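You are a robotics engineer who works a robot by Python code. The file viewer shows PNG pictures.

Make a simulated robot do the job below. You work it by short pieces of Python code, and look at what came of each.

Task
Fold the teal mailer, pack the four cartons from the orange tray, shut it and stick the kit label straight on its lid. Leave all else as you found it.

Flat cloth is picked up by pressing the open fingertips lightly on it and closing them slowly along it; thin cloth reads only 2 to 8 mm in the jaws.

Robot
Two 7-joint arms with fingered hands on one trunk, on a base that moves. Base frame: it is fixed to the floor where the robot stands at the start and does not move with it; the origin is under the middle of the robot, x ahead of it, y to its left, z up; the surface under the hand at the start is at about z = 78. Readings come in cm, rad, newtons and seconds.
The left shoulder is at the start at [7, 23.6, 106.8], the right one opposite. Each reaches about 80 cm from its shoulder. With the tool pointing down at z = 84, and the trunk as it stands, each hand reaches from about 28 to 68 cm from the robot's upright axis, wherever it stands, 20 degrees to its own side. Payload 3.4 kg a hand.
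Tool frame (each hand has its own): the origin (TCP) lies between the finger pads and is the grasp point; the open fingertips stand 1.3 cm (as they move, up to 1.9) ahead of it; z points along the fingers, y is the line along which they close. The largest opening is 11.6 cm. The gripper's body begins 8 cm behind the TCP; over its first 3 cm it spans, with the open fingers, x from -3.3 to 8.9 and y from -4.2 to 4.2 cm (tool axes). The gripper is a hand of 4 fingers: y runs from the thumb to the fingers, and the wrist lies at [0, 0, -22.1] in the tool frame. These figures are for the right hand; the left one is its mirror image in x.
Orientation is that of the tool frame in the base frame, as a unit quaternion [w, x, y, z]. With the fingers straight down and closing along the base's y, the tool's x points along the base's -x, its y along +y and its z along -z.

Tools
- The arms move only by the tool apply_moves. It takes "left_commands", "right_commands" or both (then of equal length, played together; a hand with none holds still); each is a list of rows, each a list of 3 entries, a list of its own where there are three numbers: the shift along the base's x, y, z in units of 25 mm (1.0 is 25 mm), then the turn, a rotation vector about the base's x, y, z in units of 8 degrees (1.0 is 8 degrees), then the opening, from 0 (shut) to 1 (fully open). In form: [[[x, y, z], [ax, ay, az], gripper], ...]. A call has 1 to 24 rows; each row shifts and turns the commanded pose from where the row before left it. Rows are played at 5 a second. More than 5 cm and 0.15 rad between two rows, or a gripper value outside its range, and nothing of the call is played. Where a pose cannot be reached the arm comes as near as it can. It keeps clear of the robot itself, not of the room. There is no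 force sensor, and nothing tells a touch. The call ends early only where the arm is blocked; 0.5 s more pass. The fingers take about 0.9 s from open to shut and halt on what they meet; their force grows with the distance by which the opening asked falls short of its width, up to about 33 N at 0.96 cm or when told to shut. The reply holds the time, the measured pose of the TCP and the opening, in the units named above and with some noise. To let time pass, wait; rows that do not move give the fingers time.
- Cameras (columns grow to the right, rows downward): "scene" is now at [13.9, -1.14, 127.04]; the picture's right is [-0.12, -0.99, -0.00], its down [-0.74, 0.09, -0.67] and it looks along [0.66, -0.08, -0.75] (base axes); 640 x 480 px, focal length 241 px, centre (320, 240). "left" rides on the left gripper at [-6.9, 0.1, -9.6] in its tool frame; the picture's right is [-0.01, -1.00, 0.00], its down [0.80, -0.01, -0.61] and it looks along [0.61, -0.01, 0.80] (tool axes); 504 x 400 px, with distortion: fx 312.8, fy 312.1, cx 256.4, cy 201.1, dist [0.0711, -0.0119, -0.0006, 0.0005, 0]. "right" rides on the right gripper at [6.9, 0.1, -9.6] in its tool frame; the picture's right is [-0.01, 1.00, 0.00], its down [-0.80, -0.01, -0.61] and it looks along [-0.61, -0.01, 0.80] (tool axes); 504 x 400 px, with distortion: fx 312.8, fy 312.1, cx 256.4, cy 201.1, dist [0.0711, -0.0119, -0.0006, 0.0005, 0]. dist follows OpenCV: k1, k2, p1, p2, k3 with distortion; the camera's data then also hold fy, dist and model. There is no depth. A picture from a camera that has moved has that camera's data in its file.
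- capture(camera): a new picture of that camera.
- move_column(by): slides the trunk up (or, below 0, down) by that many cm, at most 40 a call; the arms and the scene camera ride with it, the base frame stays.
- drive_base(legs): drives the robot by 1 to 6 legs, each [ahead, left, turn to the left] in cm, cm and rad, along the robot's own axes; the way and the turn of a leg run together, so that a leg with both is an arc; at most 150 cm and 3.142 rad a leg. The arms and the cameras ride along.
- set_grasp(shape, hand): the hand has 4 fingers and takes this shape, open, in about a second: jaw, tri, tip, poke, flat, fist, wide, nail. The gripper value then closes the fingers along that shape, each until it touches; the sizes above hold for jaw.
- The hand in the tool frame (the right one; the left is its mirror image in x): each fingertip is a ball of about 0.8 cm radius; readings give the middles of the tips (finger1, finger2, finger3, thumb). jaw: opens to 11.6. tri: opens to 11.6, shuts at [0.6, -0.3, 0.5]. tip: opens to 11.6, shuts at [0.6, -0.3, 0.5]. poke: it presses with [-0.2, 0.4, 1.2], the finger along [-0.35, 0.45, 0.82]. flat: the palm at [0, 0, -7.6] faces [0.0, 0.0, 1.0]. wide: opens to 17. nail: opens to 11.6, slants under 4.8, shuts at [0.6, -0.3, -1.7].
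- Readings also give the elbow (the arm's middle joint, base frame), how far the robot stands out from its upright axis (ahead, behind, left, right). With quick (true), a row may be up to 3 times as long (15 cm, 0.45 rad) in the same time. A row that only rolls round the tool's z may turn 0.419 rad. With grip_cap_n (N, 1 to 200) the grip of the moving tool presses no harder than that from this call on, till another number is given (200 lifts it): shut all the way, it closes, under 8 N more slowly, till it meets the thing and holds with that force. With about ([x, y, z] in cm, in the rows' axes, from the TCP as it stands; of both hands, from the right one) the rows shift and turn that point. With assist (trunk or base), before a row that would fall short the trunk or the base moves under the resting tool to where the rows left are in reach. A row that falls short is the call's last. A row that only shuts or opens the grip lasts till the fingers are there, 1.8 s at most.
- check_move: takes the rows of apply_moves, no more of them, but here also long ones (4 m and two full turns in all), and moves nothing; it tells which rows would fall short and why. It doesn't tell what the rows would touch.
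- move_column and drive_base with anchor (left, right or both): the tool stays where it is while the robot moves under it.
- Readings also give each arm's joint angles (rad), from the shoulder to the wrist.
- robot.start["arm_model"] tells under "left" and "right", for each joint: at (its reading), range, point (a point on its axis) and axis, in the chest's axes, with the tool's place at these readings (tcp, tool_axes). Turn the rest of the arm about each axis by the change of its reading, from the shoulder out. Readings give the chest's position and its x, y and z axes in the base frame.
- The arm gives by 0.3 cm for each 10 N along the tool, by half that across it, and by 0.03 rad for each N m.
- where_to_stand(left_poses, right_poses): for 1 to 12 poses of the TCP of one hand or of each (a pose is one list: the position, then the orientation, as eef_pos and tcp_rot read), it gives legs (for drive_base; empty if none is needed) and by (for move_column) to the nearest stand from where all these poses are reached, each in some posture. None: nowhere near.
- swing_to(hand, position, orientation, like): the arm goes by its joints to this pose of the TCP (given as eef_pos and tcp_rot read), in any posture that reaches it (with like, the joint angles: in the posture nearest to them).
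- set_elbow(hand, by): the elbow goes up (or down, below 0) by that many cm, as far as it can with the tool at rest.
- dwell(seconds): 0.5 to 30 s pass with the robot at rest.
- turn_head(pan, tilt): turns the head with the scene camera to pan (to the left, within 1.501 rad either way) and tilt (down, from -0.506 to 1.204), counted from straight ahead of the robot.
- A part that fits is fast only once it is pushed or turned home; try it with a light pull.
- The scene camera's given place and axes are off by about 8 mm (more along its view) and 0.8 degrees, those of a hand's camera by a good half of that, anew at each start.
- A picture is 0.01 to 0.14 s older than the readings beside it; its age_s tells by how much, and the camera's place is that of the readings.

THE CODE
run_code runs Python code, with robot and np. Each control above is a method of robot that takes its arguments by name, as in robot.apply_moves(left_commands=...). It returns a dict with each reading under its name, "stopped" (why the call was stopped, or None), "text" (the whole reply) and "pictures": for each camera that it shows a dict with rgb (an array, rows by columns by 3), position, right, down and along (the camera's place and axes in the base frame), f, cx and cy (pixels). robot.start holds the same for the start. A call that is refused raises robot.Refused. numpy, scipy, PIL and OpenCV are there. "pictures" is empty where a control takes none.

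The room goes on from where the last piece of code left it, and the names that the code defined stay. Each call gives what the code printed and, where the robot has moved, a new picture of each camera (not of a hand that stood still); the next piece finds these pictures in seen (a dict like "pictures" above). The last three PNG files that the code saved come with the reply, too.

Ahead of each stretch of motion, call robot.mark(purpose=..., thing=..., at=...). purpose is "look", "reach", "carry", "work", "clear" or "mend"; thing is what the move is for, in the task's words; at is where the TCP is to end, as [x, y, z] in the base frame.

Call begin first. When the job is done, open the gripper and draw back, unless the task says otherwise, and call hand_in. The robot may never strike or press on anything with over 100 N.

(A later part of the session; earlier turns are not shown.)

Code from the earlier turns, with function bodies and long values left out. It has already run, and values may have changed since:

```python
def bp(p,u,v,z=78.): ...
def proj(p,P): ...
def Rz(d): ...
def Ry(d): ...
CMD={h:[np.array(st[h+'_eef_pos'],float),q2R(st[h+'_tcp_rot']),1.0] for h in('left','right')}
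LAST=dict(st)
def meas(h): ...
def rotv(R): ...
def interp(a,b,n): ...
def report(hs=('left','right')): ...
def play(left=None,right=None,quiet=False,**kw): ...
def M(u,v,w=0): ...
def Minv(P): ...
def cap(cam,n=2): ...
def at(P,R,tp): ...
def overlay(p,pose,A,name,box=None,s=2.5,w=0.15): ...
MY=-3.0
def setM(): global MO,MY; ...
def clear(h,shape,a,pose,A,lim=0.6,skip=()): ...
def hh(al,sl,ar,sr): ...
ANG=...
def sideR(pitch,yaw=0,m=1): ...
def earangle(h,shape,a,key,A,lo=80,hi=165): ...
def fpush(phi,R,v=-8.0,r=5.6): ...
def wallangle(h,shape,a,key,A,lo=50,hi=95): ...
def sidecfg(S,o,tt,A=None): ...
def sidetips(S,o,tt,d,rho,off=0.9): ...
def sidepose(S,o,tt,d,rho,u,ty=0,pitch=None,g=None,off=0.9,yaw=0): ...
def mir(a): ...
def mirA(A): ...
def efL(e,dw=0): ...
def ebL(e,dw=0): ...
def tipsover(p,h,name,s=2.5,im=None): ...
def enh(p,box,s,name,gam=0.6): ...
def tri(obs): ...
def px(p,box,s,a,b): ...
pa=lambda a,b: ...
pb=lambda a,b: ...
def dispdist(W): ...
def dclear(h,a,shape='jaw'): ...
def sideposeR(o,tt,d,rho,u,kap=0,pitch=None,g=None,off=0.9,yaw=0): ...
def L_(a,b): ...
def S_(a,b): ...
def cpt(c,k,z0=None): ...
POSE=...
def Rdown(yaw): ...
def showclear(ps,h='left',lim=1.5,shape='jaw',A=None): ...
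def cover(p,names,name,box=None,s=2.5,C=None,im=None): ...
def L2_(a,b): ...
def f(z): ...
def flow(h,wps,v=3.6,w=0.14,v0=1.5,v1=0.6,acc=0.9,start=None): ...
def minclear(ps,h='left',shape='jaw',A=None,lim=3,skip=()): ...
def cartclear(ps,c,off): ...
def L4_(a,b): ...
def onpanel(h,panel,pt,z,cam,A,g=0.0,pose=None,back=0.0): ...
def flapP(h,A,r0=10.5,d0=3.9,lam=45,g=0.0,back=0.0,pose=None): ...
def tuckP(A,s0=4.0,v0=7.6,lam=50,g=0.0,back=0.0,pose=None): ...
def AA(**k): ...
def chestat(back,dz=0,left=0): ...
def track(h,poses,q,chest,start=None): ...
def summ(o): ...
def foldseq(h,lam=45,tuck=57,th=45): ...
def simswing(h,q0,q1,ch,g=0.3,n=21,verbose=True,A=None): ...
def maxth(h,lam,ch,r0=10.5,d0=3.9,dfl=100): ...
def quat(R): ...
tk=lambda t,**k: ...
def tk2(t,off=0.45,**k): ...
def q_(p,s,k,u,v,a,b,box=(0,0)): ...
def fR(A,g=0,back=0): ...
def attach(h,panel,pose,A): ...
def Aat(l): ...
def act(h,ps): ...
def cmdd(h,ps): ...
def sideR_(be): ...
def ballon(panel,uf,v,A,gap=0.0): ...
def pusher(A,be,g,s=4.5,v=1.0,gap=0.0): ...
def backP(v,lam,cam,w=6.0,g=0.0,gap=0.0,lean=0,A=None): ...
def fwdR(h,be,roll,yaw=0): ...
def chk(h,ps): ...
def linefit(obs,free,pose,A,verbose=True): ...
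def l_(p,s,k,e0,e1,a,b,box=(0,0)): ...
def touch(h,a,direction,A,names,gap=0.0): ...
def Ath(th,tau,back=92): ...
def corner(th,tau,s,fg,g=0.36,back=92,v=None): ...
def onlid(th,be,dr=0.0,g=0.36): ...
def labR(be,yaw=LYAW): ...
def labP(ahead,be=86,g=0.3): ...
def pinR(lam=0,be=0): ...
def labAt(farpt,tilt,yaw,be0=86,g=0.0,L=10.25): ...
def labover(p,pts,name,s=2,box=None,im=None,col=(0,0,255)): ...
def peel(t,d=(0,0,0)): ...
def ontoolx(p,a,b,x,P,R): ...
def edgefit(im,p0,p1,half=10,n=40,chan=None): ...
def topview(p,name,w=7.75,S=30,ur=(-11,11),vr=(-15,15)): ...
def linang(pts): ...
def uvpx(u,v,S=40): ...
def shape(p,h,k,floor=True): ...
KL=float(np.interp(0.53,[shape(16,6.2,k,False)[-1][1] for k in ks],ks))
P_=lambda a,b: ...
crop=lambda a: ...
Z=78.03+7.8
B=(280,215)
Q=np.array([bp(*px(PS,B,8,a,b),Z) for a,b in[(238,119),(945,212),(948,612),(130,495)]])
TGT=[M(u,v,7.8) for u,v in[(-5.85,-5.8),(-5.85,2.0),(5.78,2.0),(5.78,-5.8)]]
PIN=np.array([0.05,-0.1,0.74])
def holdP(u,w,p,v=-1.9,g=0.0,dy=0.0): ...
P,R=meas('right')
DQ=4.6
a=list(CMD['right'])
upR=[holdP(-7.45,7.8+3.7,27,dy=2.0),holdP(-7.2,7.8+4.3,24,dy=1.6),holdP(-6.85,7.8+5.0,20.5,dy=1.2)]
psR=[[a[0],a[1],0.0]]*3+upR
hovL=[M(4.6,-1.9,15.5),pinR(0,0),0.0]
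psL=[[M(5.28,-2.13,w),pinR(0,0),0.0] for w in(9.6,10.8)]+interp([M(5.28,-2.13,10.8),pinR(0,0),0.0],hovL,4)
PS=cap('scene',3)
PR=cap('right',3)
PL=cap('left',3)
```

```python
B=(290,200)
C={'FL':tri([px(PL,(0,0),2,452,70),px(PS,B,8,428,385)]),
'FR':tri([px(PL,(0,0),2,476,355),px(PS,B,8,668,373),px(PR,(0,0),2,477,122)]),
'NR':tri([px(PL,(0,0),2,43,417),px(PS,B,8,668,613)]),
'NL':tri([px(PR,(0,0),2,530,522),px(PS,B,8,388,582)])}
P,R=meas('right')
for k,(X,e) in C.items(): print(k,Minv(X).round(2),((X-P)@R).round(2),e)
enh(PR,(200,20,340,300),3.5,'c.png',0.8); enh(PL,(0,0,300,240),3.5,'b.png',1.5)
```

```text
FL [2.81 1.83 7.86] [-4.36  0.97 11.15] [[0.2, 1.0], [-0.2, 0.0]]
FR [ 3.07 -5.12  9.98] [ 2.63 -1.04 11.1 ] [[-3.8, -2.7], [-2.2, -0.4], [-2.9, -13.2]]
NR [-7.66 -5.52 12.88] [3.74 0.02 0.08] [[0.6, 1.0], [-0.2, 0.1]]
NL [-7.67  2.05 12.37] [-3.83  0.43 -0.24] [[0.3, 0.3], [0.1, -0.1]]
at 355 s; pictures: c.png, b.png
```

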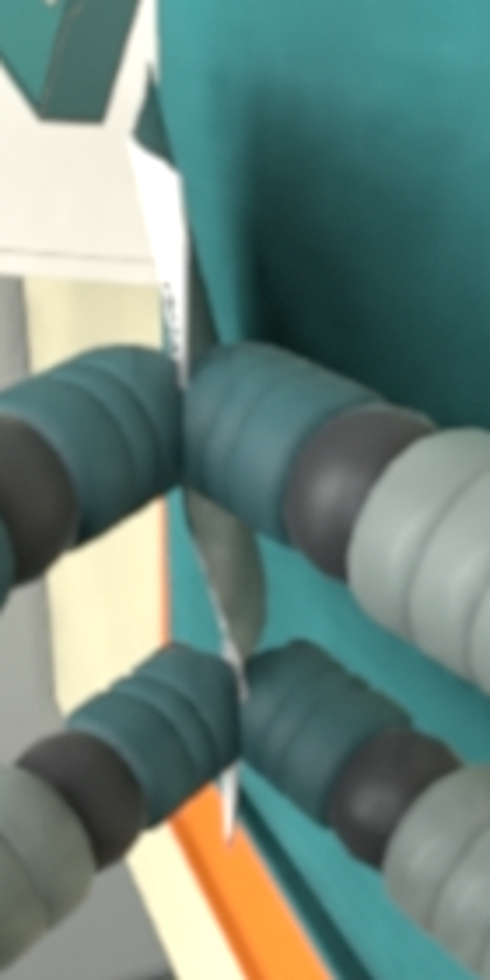

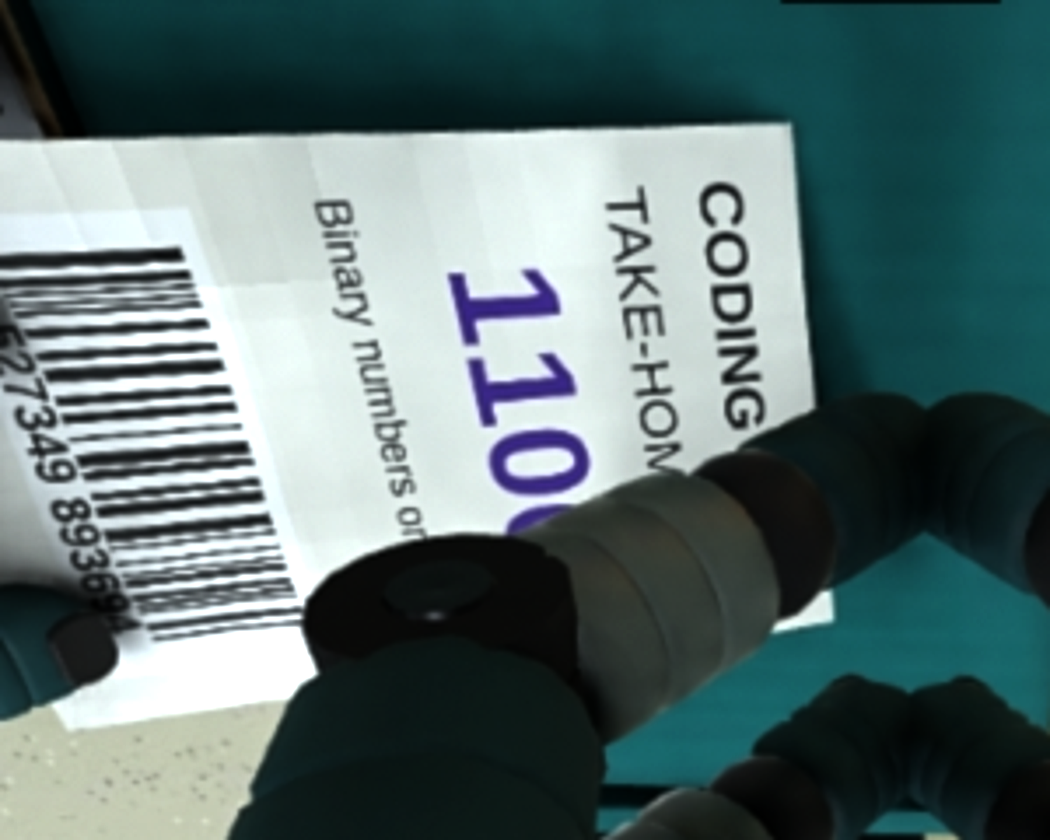

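```python
print('FR',Minv(tri([px(PL,(0,0),2,476,355),px(PS,B,8,668,373)])[0]).round(2),tri([px(PL,(0,0),2,476,355),px(PS,B,8,668,373)])[1])
PIN=np.array([-0.11,0.27,1.1]); DQ=3.0; RO=10.0
def holdP(u,w,p,v=-1.9,g=0.0,dy=0.0,ro=None):
    "label's centre line, 1.19 from its near edge, at (u,v,w); label pitched p below level"
    R=Rz(MY+3.38+dy)@labR(90-p)@Rz(RO if ro is None else ro)@Ry(DQ); return [at(M(u,v,w),R,PIN),R,g]
P,R=meas('right'); print('pin now',Minv(P+R@PIN).round(2))
psR=[holdP(-6.4,7.8+5.3,20,ro=4),holdP(-5.8,7.8+5.6,20,ro=8),holdP(-4.9,7.8+5.8,20),holdP(-4.2,7.8+5.8,20),holdP(-3.85,7.8+5.7,20)]
print(chk('right',psR+[holdP(-4.2,7.8+2.6,28)]),clear('right','jaw',holdP(-4.2,7.8+2.6,28),POSE,ANG,1.5),min(hh(CMD['left'],'jaw',r,'jaw') for r in psR))
robot.mark(purpose='mend',thing='kit label',at=psR[-1][0].tolist())
play(right=psR); print(LAST['right_fingertips'])
PS=cap('scene',3); PR=cap('right',3); PL=cap('left',3)
labover(PR,TGT,'c.png'); labover(PL,TGT,'b.png'); labover(PS,TGT,'a.png',8,(290,200,420,320))
```

```text
FR [ 3.29 -5.67  9.56] [[0.6, 1.2], [-0.3, 0.2]]
pin now [-6.58 -1.75 12.17]
every row is in reach {'front': (0.86, 'f++_3'), 'lid': (1.15, 'f++_2'), 'tuck': (1.16, 'f++_2')} (4.3, 'f-+_5', 'f--_1')
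t 356.3
right pos [51.27 28.05 92.08] err [ 0.11 -0.1  -0.07] rot err deg [-0.1 -0.  -0.1] w 0.18 q [0.445, 0.309, -1.304, 2.105, -0.665, -1.581, -1.749] elb [23.34, 0.97, 93.03]
[[1.91, 0.5, 0.4], [-1.91, 1.11, 0.32], [-1.93, 0.06, 0.19], [1.89, -0.56, 0.35]]
at 356 s; pictures: scene, right, c.png, b.png, a.png
```

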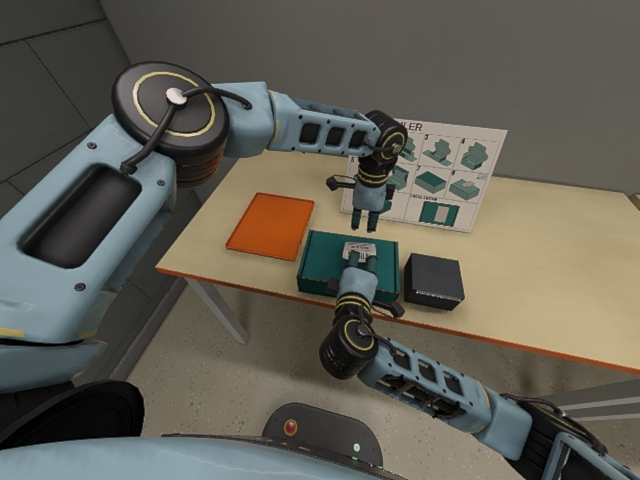

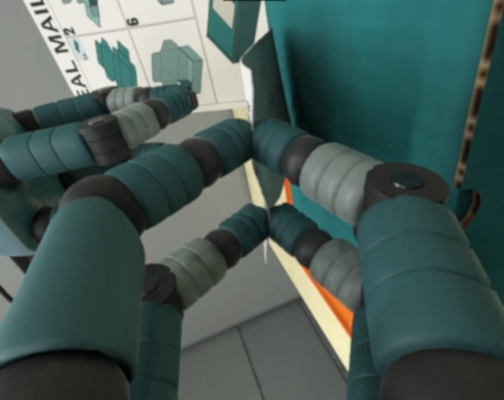

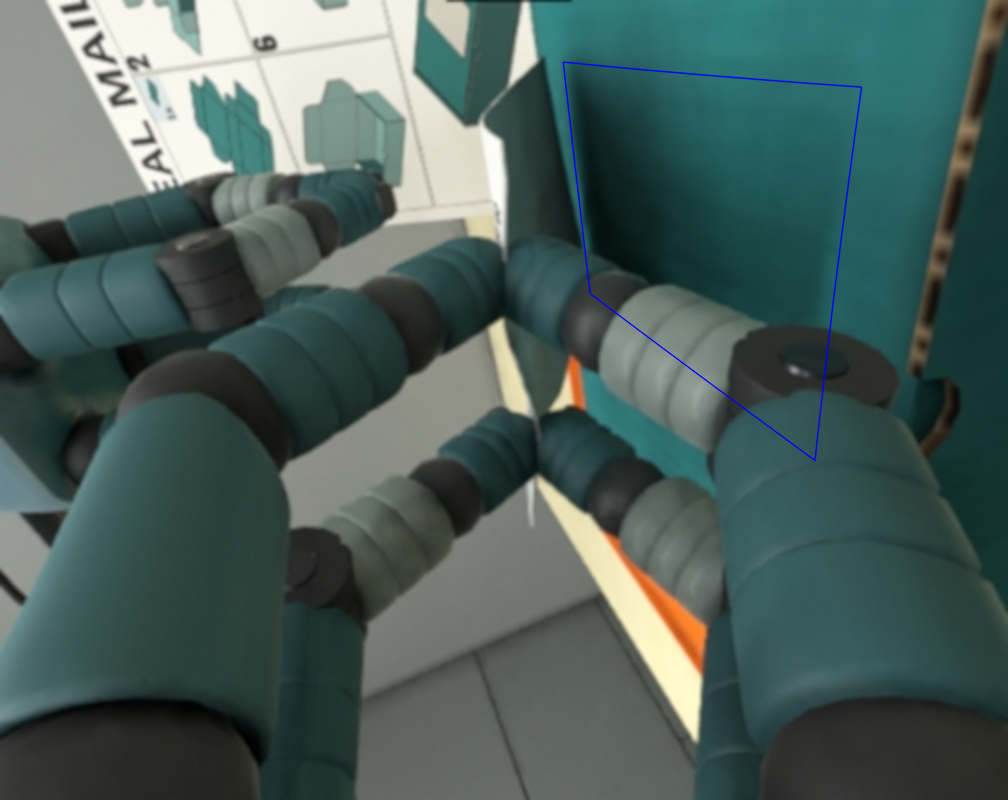

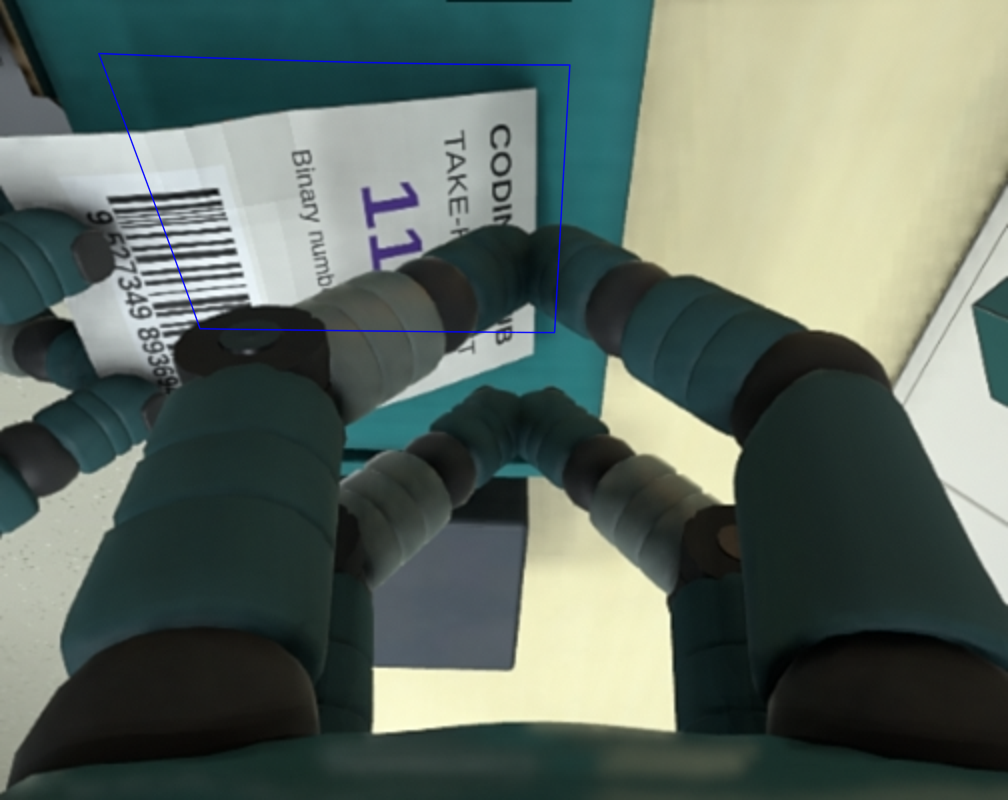

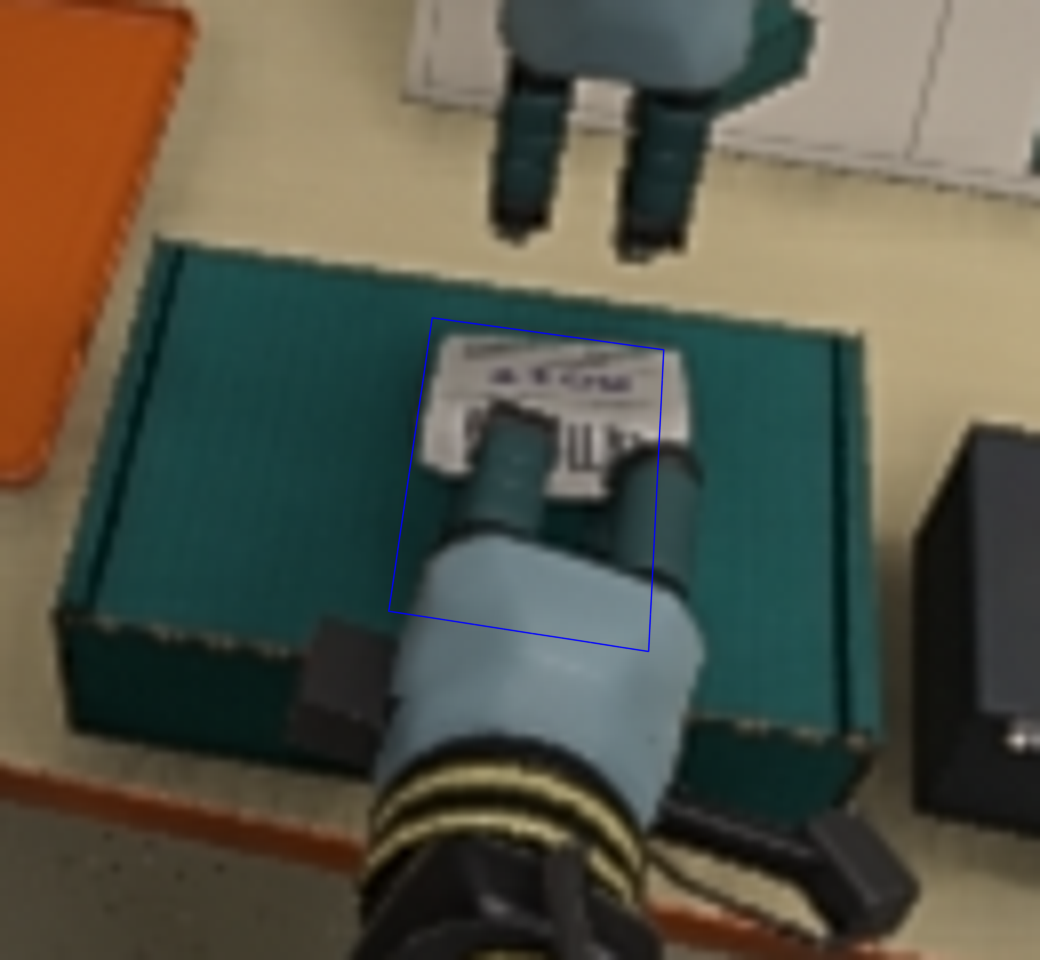

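```python
P,R=meas('right')
C={'FL':tri([px(PL,(0,0),2,536,88),px(PS,B,8,443,337)]),
'FR':tri([px(PL,(0,0),2,533,353),px(PR,(0,0),2,543,58)]),
'FR2':tri([px(PL,(0,0),2,533,353),px(PS,B,8,680,350)]),
'NL':tri([px(PR,(0,0),2,531,524),px(PS,B,8,420,462)])}
for k,(X,e) in C.items(): print(k,Minv(X).round(2),((X-P)@R).round(2),e)
print(Minv(bp(*px(PL,(0,0),2,536,88),Z)).round(2))
enh(PL,(0,0,300,240),3.5,'b.png',1.8)
```

```text
FL [4.95 1.51 7.87] [-3.73  3.11 10.98] [[-0.1, -0.5], [0.1, -0.0]]
FR [ 5.07 -6.09  8.69] [ 3.61  0.99 11.23] [[0.1, 0.4], [0.4, 0.4]]
FR2 [ 5.1  -6.17  8.63] [ 3.69  1.03 11.28] [[0.5, 1.0], [-0.2, 0.2]]
NL [-4.85  1.62 14.38] [-3.67  0.39 -0.46] [[1.0, 0.8], [0.2, -0.2]]
[4.96 1.47 7.8 ]
at 356 s; pictures: b.png
```

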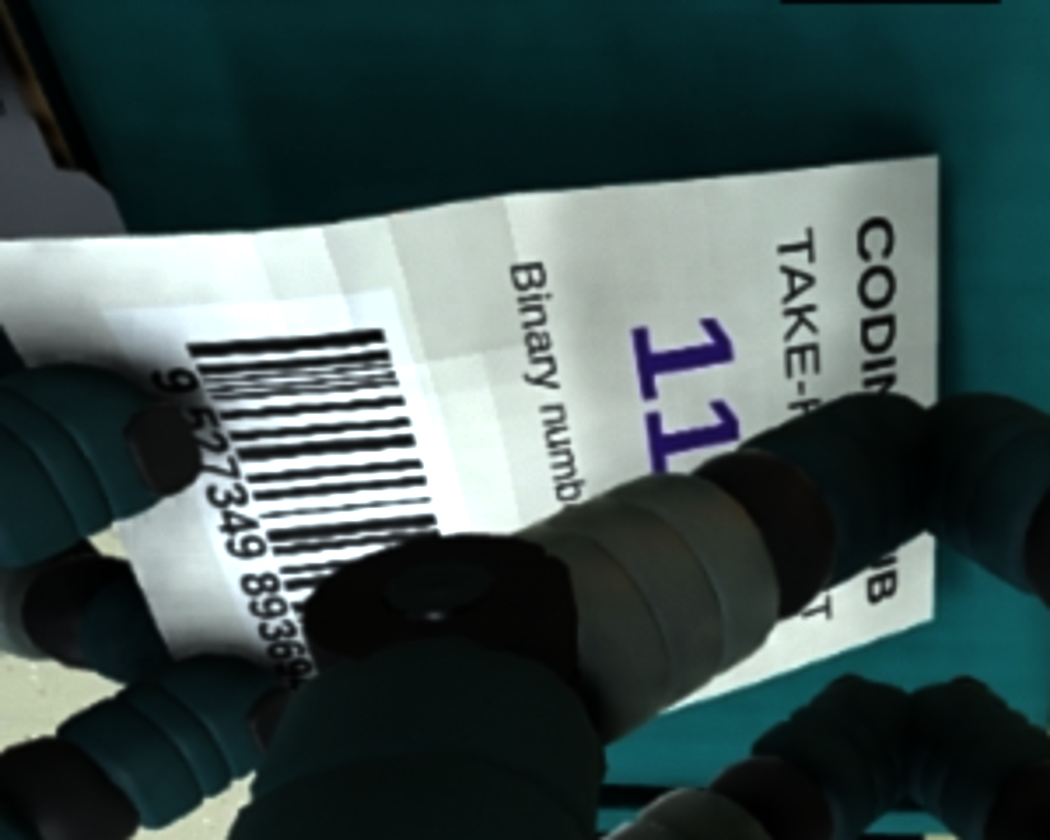

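```python
psR=[holdP(u,7.8+h,p,v=v) for p,h,u,v in[(22,5.0,-3.85,-1.75),(24.5,4.3,-3.95,-1.6),(27,3.6,-4.05,-1.55),(29,3.1,-4.15,-1.55),(30,2.8,-4.2,-1.55)]]
pl1=[M(3.6,-1.9,11.8),pinR(0,0),0.0]; psL=interp(CMD['left'],pl1,len(psR))
print([round(hh(a,'jaw',b,'jaw')[0],1) for a,b in zip(psL,psR)],hh([M(2.9,-1.9,9),pinR(0,0),0.3],'jaw',psR[-1],'jaw'),clear('right','jaw',psR[-1],POSE,ANG,1.5),chk('right',psR),chk('left',psL))
robot.mark(purpose='carry',thing='kit label',at=psR[-1][0].tolist())
play(left=psL,right=psR); print(LAST['right_fingertips'])
PS=cap('scene',3); PR=cap('right',3); PL=cap('left',3)
labover(PR,TGT,'c.png'); labover(PL,TGT,'b.png'); labover(PS,TGT,'a.png',8,(290,200,420,320))
```

```text
[4.1, 3.8, 3.6, 3.3, 2.9] (0.4, 'f-+_5', 'f--_0') {'front': (1.2, 'f++_3'), 'lid': (1.46, 'f++_2'), 'tuck': (1.46, 'f++_2')} every row is in reach every row is in reach
t 357.9
left pos [59.42 28.09 89.99] err [-0.14  0.01  0.16] rot err deg [-0.2  0.  -0.4] w 0.01 q [1.852, 0.019, -2.199, 1.148, -1.016, 1.159, 0.969] elb [41.78, 50.43, 122.85]
right pos [50.87 28.53 89.43] err [-0.07  0.03  0.03] rot err deg [-0.1 -0.1  0. ] w 0.18 q [0.429, 0.265, -1.241, 2.073, -0.499, -1.616, -1.812] elb [23.31, 1.6, 92.43]
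[[1.91, 0.5, 0.4], [-1.91, 1.11, 0.32], [-1.93, 0.06, 0.19], [1.89, -0.56, 0.35]]
at 358 s; pictures: scene, right, left, c.png, b.png, a.png
```

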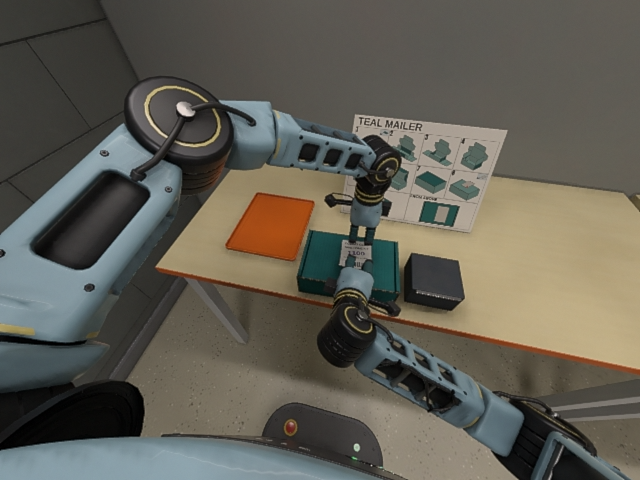

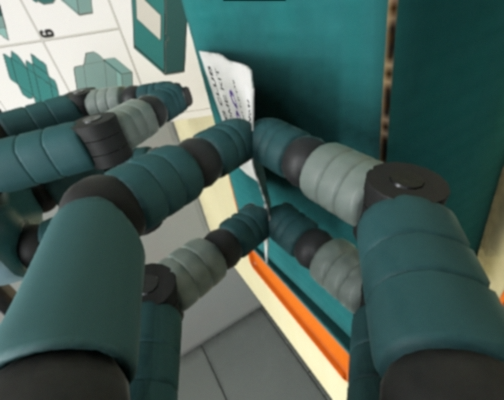

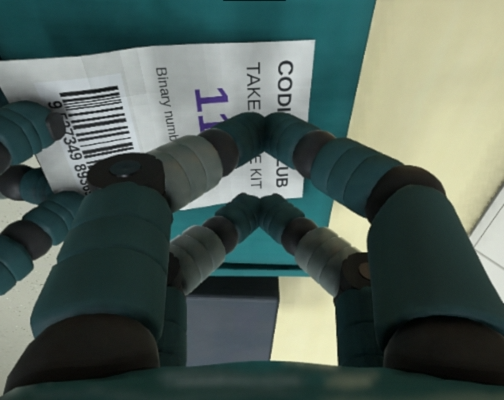

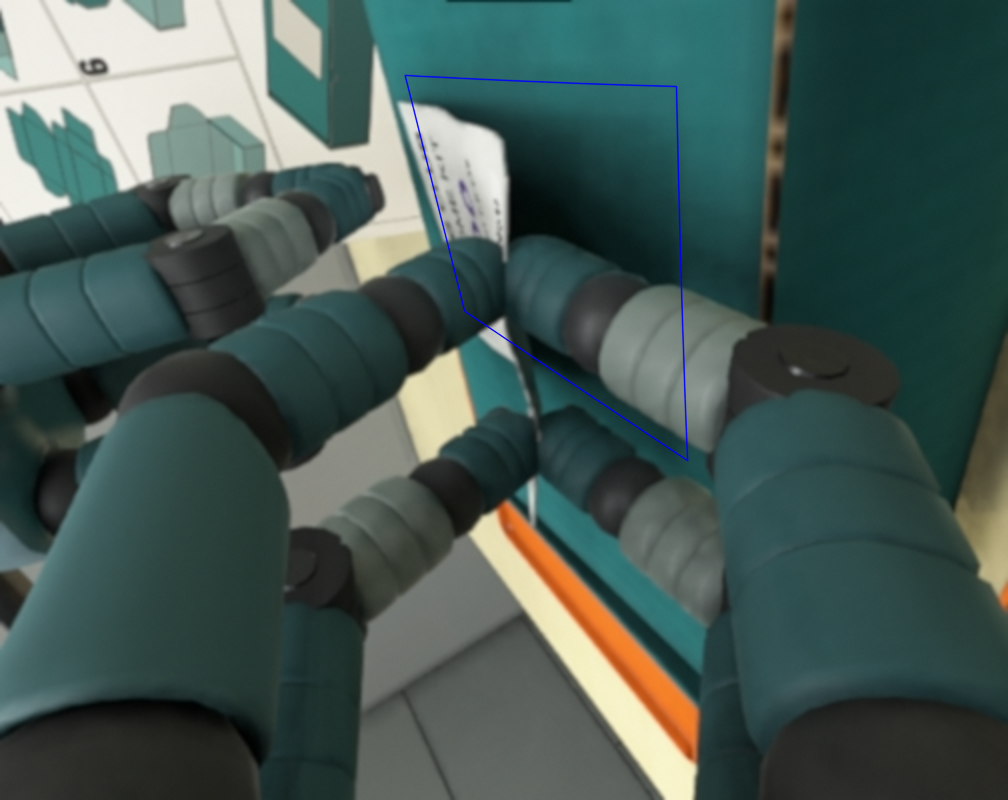

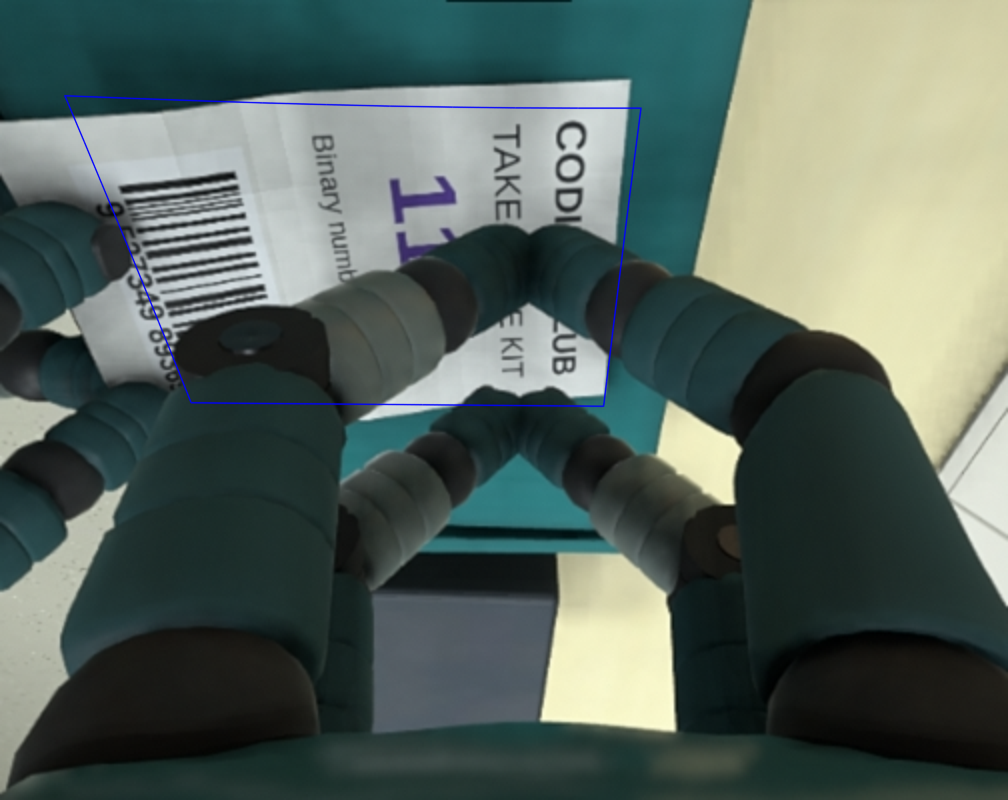

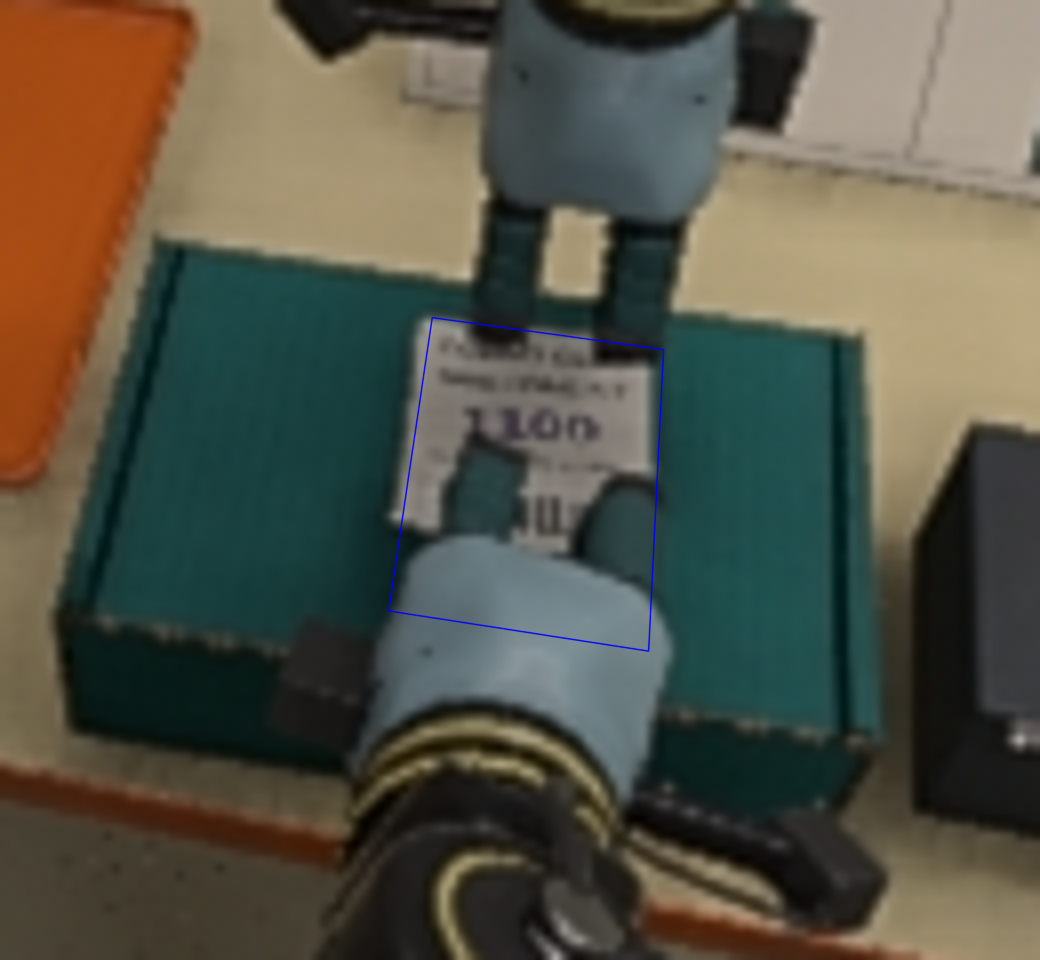

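```python
im=topview(PL,'a.png',w=7.82,S=40)
P_=lambda a,b: Minv(bp(*px(PL,(0,0),2,a,b),78.03+7.82))
print('FL',P_(631,80).round(2),'FR',P_(603,395).round(2),'left edge',P_(470,84).round(2),P_(300,92).round(2),'back edge',P_(751,5).round(2),P_(690,260).round(2),P_(659,440).round(2))
print('FR by right cam',Minv(bp(*px(PR,(0,0),2,398,101),78.03+7.82)).round(2), tri([px(PL,(0,0),2,603,395),px(PR,(0,0),2,398,101)]))
e1=edgefit(im,uvpx(5.55,2.2),uvpx(5.65,-0.2)); e2=edgefit(im,uvpx(5.7,-4.0),uvpx(5.7,-5.0)); print('label',linang(np.vstack([e1,e2])))
e3=edgefit(im,uvpx(7.65,3.0),uvpx(7.65,-1.0)); print('lid',linang(e3))
e4=edgefit(im,uvpx(5.2,2.45),uvpx(1.0,2.3)); print('left edge',linang(e4))
```

```text
FL [5.52 2.5  7.82] FR [ 5.74 -5.4   7.82] left edge [2.29 2.42 7.82] [-1.15  2.21  7.82] back edge [7.57 3.71 7.82] [ 7.42 -1.33  7.82] [ 7.54 -7.06  7.82]
FR by right cam [ 6.87 -5.05  7.82] (array([61.587, 24.774, 86.239]), [[0.3, 0.9], [0.7, 0.6]])
label (-2.08, array([670.1, 214.6]))
lid (0.2, array([560. , 137.3]))
left edge (87.85, array([502.8, 316.1]))
at 358 s; pictures: a.png
```

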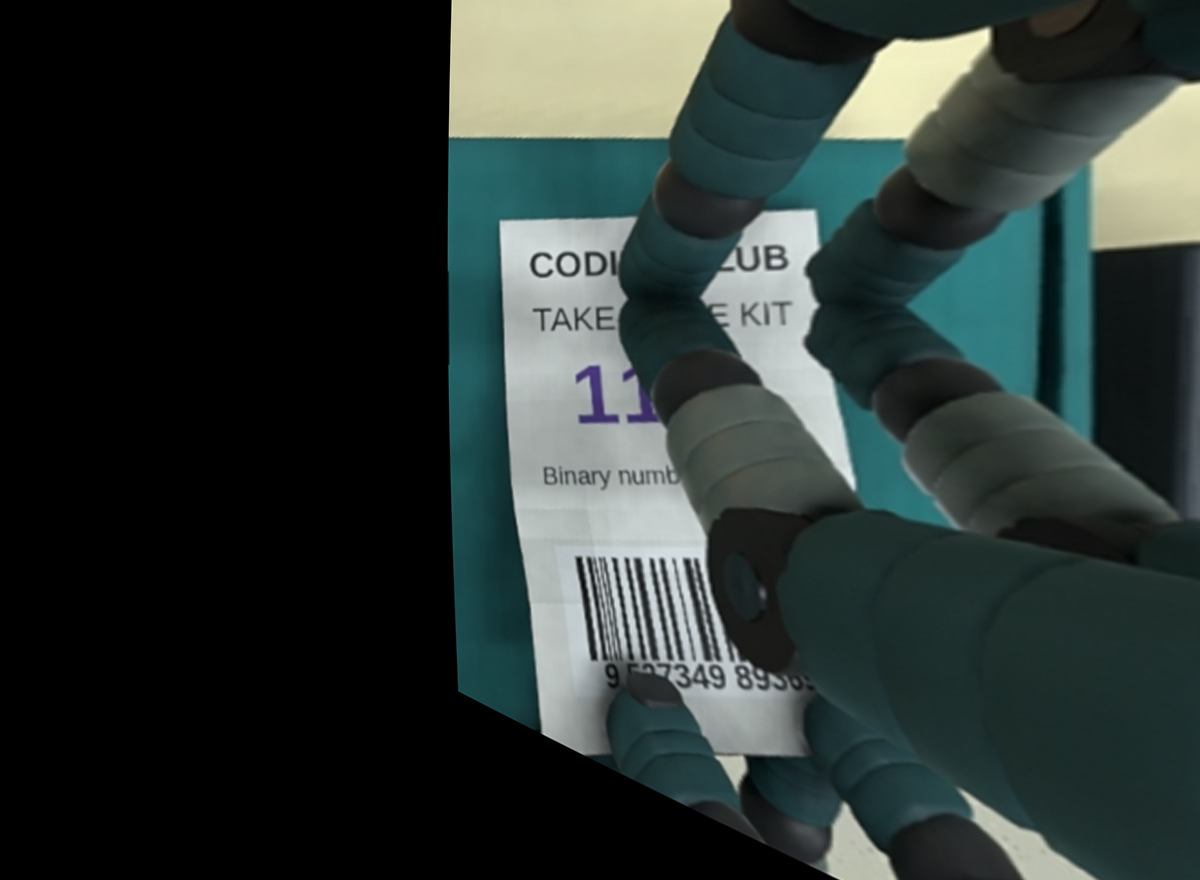

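```python
psR=[holdP(-4.15,7.8+2.8,30,v=-1.6,dy=-1.2),holdP(-4.1,7.8+2.8,30,v=-1.68,dy=-2.4)]
a=psR[-1]; up=-a[1][:,1]; print(up.round(2))
for g,k in[(0.3,1.3),(0.35,1.5),(0.4,1.8),(0.45,2.0)]:
    q=[a[0]+up*k,a[1],g]; print(g,k,clear('right','jaw',q,POSE,ANG,1.2),[hh([M(u,-1.9,9.2),pinR(0,be),0],'jaw',q,'jaw')[0] for u,be in[(3.5,0),(4.4,0),(4.4,-10),(4.4,-15)]])
pl1=[M(4.3,-1.9,10.9),pinR(0,0),0.0]; psL=interp(CMD['left'],pl1,len(psR))
play(left=psL,right=psR)
PS=cap('scene',3); PR=cap('right',3); PL=cap('left',3)
im=topview(PL,'a.png',w=7.82,S=40)
e1=edgefit(im,uvpx(5.7,1.8),uvpx(5.7,-0.2)); e2=edgefit(im,uvpx(5.75,-3.3),uvpx(5.75,-4.2)); print('label',linang(np.vstack([e1,e2])),linang(e1))
e3=edgefit(im,uvpx(7.6,2.5),uvpx(7.6,-0.5)); print('lid',linang(e3))
e4=edgefit(im,uvpx(5.2,2.0),uvpx(1.0,2.0)); print('left edge',linang(e4))
```

```text
[ 0.48 -0.2   0.85]
0.3 1.3 {} [0.7, 1.5, 2.0, 2.3]
0.35 1.5 {} [0.6, 1.4, 2.0, 2.2]
0.4 1.8 {} [0.5, 1.3, 2.0, 2.2]
0.45 2.0 {'lid': (1.17, 'f++_0')} [0.4, 1.2, 1.9, 2.2]
t 358.9
left pos [60.28 28.25 88.88] err [ 0.02  0.18 -0.05] rot err deg [-0.2  0.1 -0.4] w 0.01 q [1.817, 0.003, -2.204, 1.093, -1.019, 1.161, 0.941] elb [41.54, 50.01, 121.82]
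right pos [51.14 28.48 89.45] err [0.1  0.08 0.05] rot err deg [-0.1 -0.  -0.1] w 0.18 q [0.428, 0.236, -1.239, 2.049, -0.52, -1.649, -1.796] elb [23.52, 2.69, 92.53]
label (0.45, array([659. , 205.7])) (1.02, array([568. , 205.1]))
lid (0.31, array([560. , 131.3]))
left edge (90.36, array([522.2, 316. ]))
at 359 s; pictures: scene, left, a.png
```

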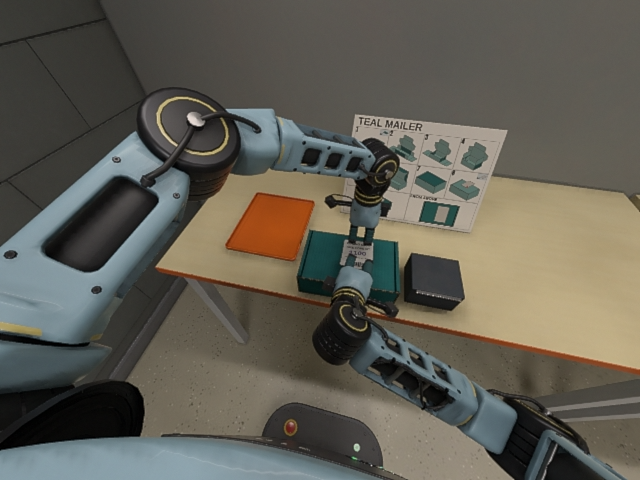

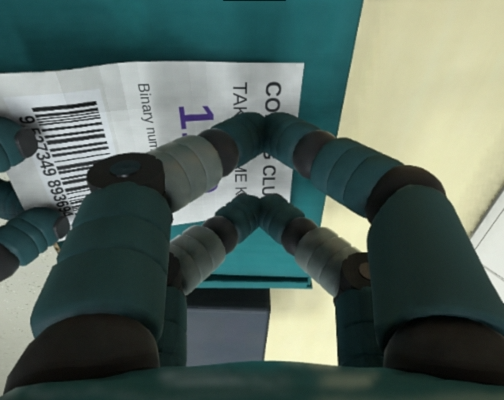

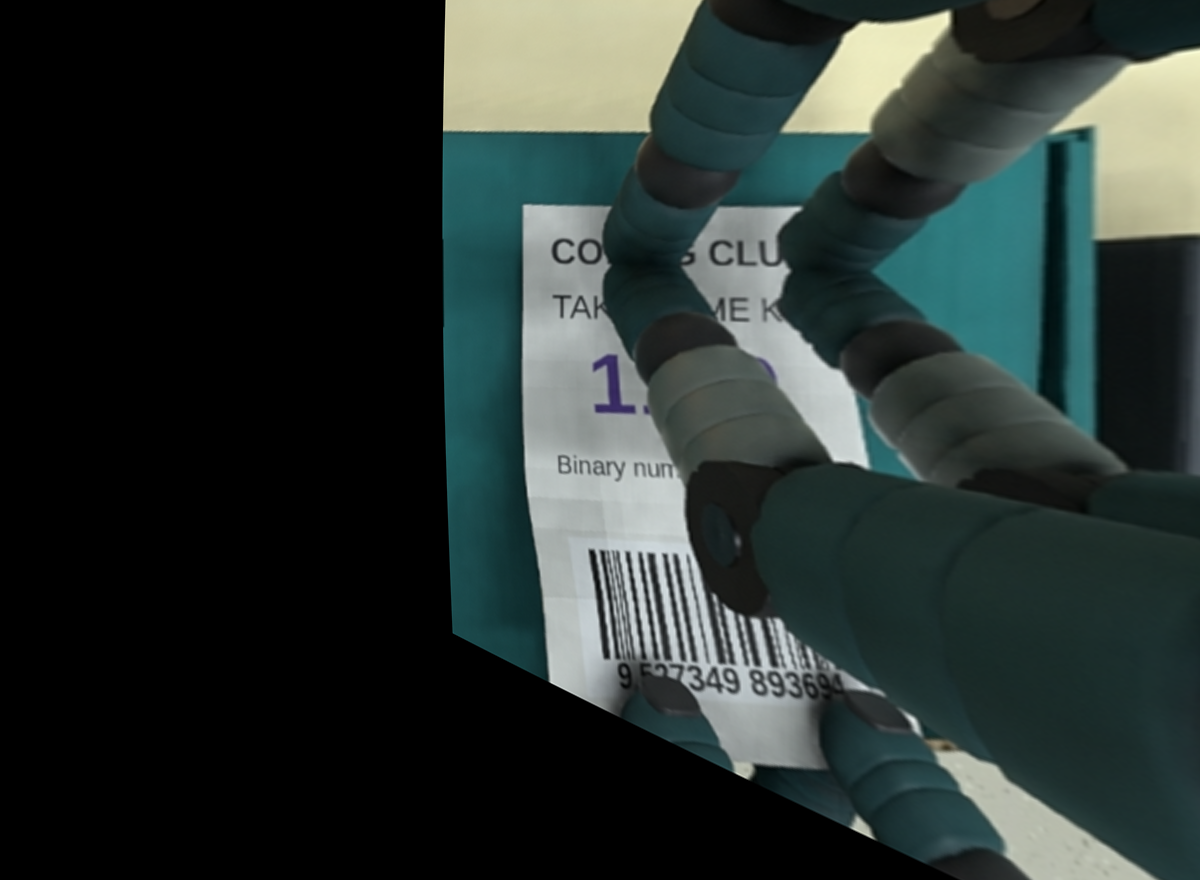

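```python
robot.mark(purpose='work',thing='kit label',at=M(4.3,-2.0,8.85).tolist())
play(left=[[M(4.3,-2.0,w),pinR(0,0),0.0] for w in(10.0,9.4,9.05,8.85,8.85,8.85)]); print(LAST['left_fingertips'])
PR0=cap('right',2); PL0=cap('left',2)
a=list(CMD['right']); up=np.array([0.49,-0.1,0.86])
psR=[[a[0]+up*k,a[1],g] for g,k in[(0.13,0.3),(0.26,0.9),(0.4,1.5),(0.4,1.7),(0.4,1.7)]]
robot.mark(purpose='clear',thing='kit label',at=psR[-1][0].tolist())
play(right=psR); print(LAST['right_fingertips']); report(['left'])
PS=cap('scene',3); PR=cap('right',3); PL=cap('left',3)
labover(PR0,TGT,'a.png'); labover(PR,TGT,'c.png'); labover(PL,TGT,'b.png')
```

```text
t 360.2
left pos [60.18 28.06 87.19] err [-0.08  0.09  0.31] rot err deg [-0.4 -0.1 -0.2] w 0.01 q [1.778, -0.009, -2.215, 1.07, -1.033, 1.134, 0.935] elb [41.8, 50.02, 120.96]
[[-1.9, 0.46, 0.41], [1.83, 0.6, 0.43], [1.88, -0.46, 0.43], [-1.93, -0.48, 0.44]]
t 361.8
right pos [51.93 28.25 90.87] err [0.06 0.02 0.  ] rot err deg [-0.2 -0.2  0. ] w 4.84 q [0.456, 0.225, -1.208, 2.053, -0.489, -1.66, -1.829] elb [23.88, 2.98, 92.84]
[[1.93, 3.92, 0.28], [-1.86, 3.12, 0.38], [-1.88, -3.1, 0.41], [1.92, -3.08, 0.54]]
left pos [60.18 28.07 87.19] err [-0.08  0.1   0.31] rot err deg [-0.3  0.  -0.4] w 0.01 q [1.778, -0.009, -2.215, 1.066, -1.033, 1.136, 0.935] elb [41.83, 49.87, 120.59]
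at 362 s; pictures: scene, right, left, a.png, c.png, b.png
```

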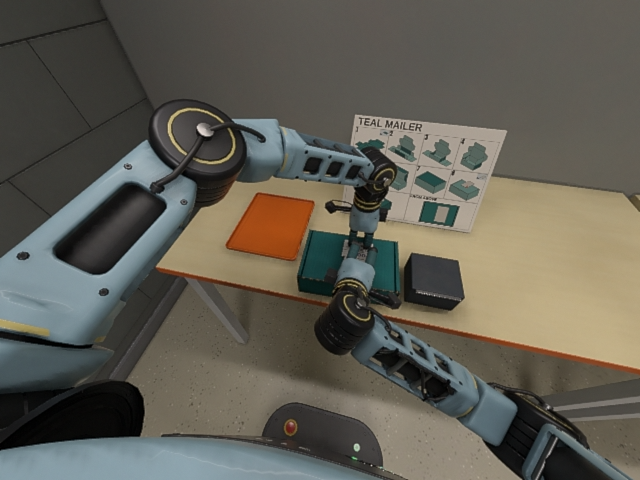

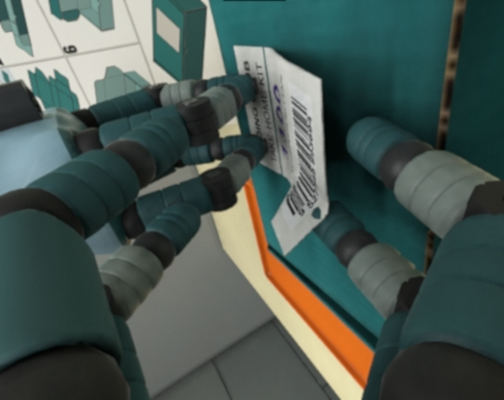

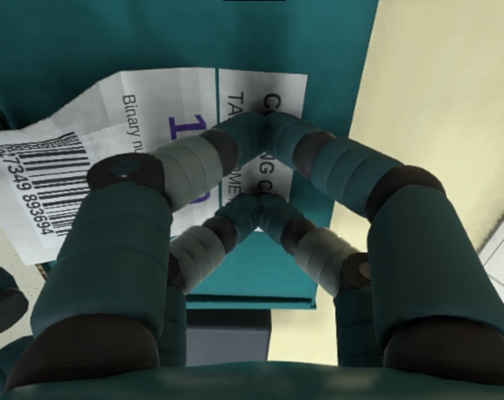

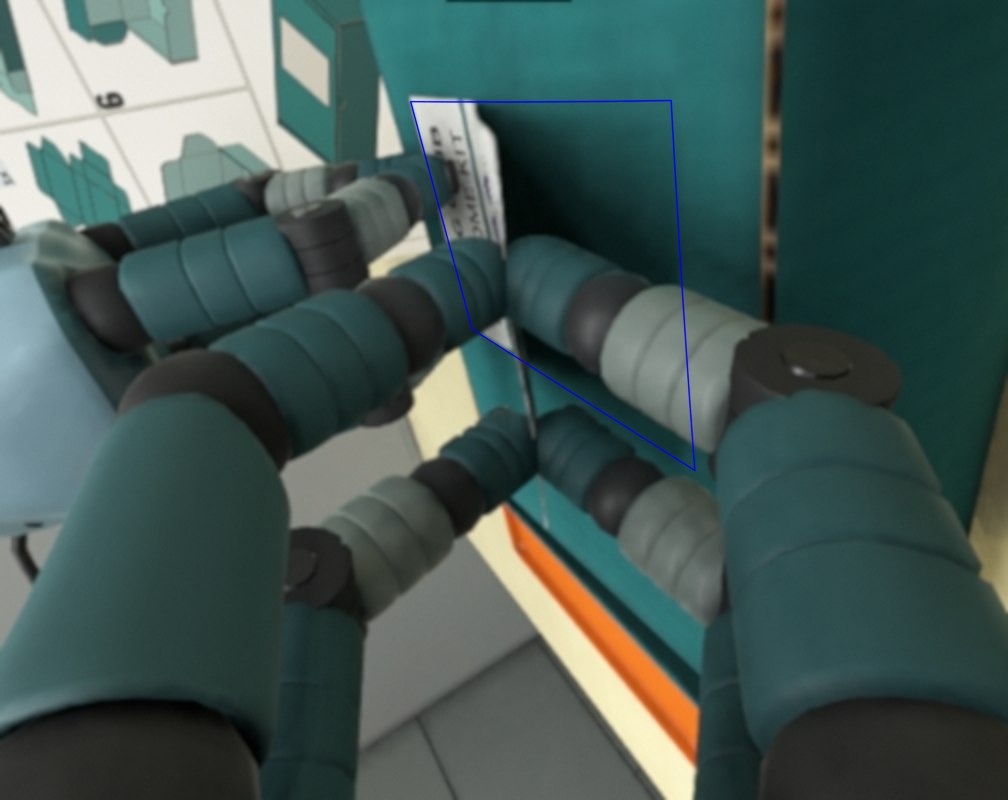

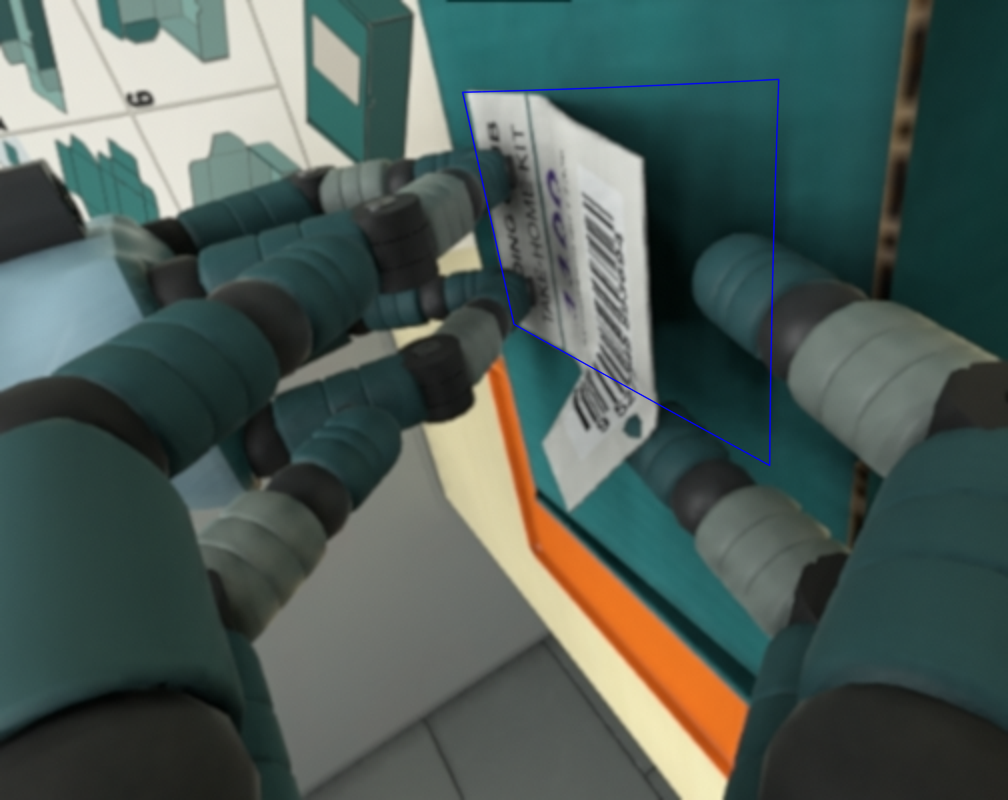

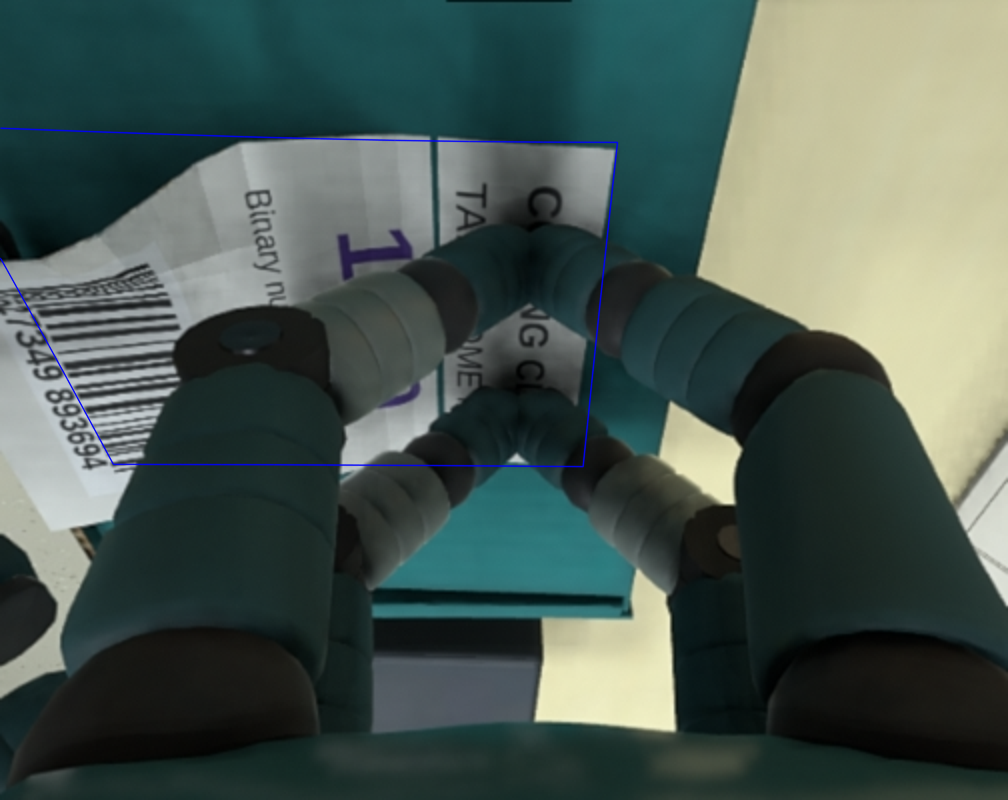

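```python
PR=cap('right',5); PL=cap('left',4); PS=cap('scene',4)
enh(PR,(215,30,405,280),4.2,'c.png',0.9); enh(PL,(0,50,260,290),4,'b.png',0.9); enh(PS,(320,220,400,300),12,'a.png',0.8)
P,R=meas('right')
for t in LAST['right_fingertips']: X=P+R@np.array(t); print(Minv(X).round(2),proj(PR,X).round(0)*2,proj(PL,X).round(0)*2)
print('NR',Minv(tri([px(PL,(0,0),2,50,529),px(PR,(0,0),2,643,159)])[0]).round(2),tri([px(PL,(0,0),2,50,529),px(PR,(0,0),2,643,159)])[1])
```

```text
[-6.02 -3.04  9.11] [[726. 276.]] [[ 16. 408.]]
[-4.89  0.5  10.21] [[650. 440.]] [[-66. 272.]]
[-1.86 -0.67 15.51] [[356. 442.]] [[-76. 624.]]
[-2.42 -4.39 14.97] [[324. 276.]] [[ 58. 740.]]
NR [-5.63 -5.3  10.33] [[0.5, 0.5], [0.6, 0.7]]
at 362 s; pictures: c.png, b.png, a.png
```

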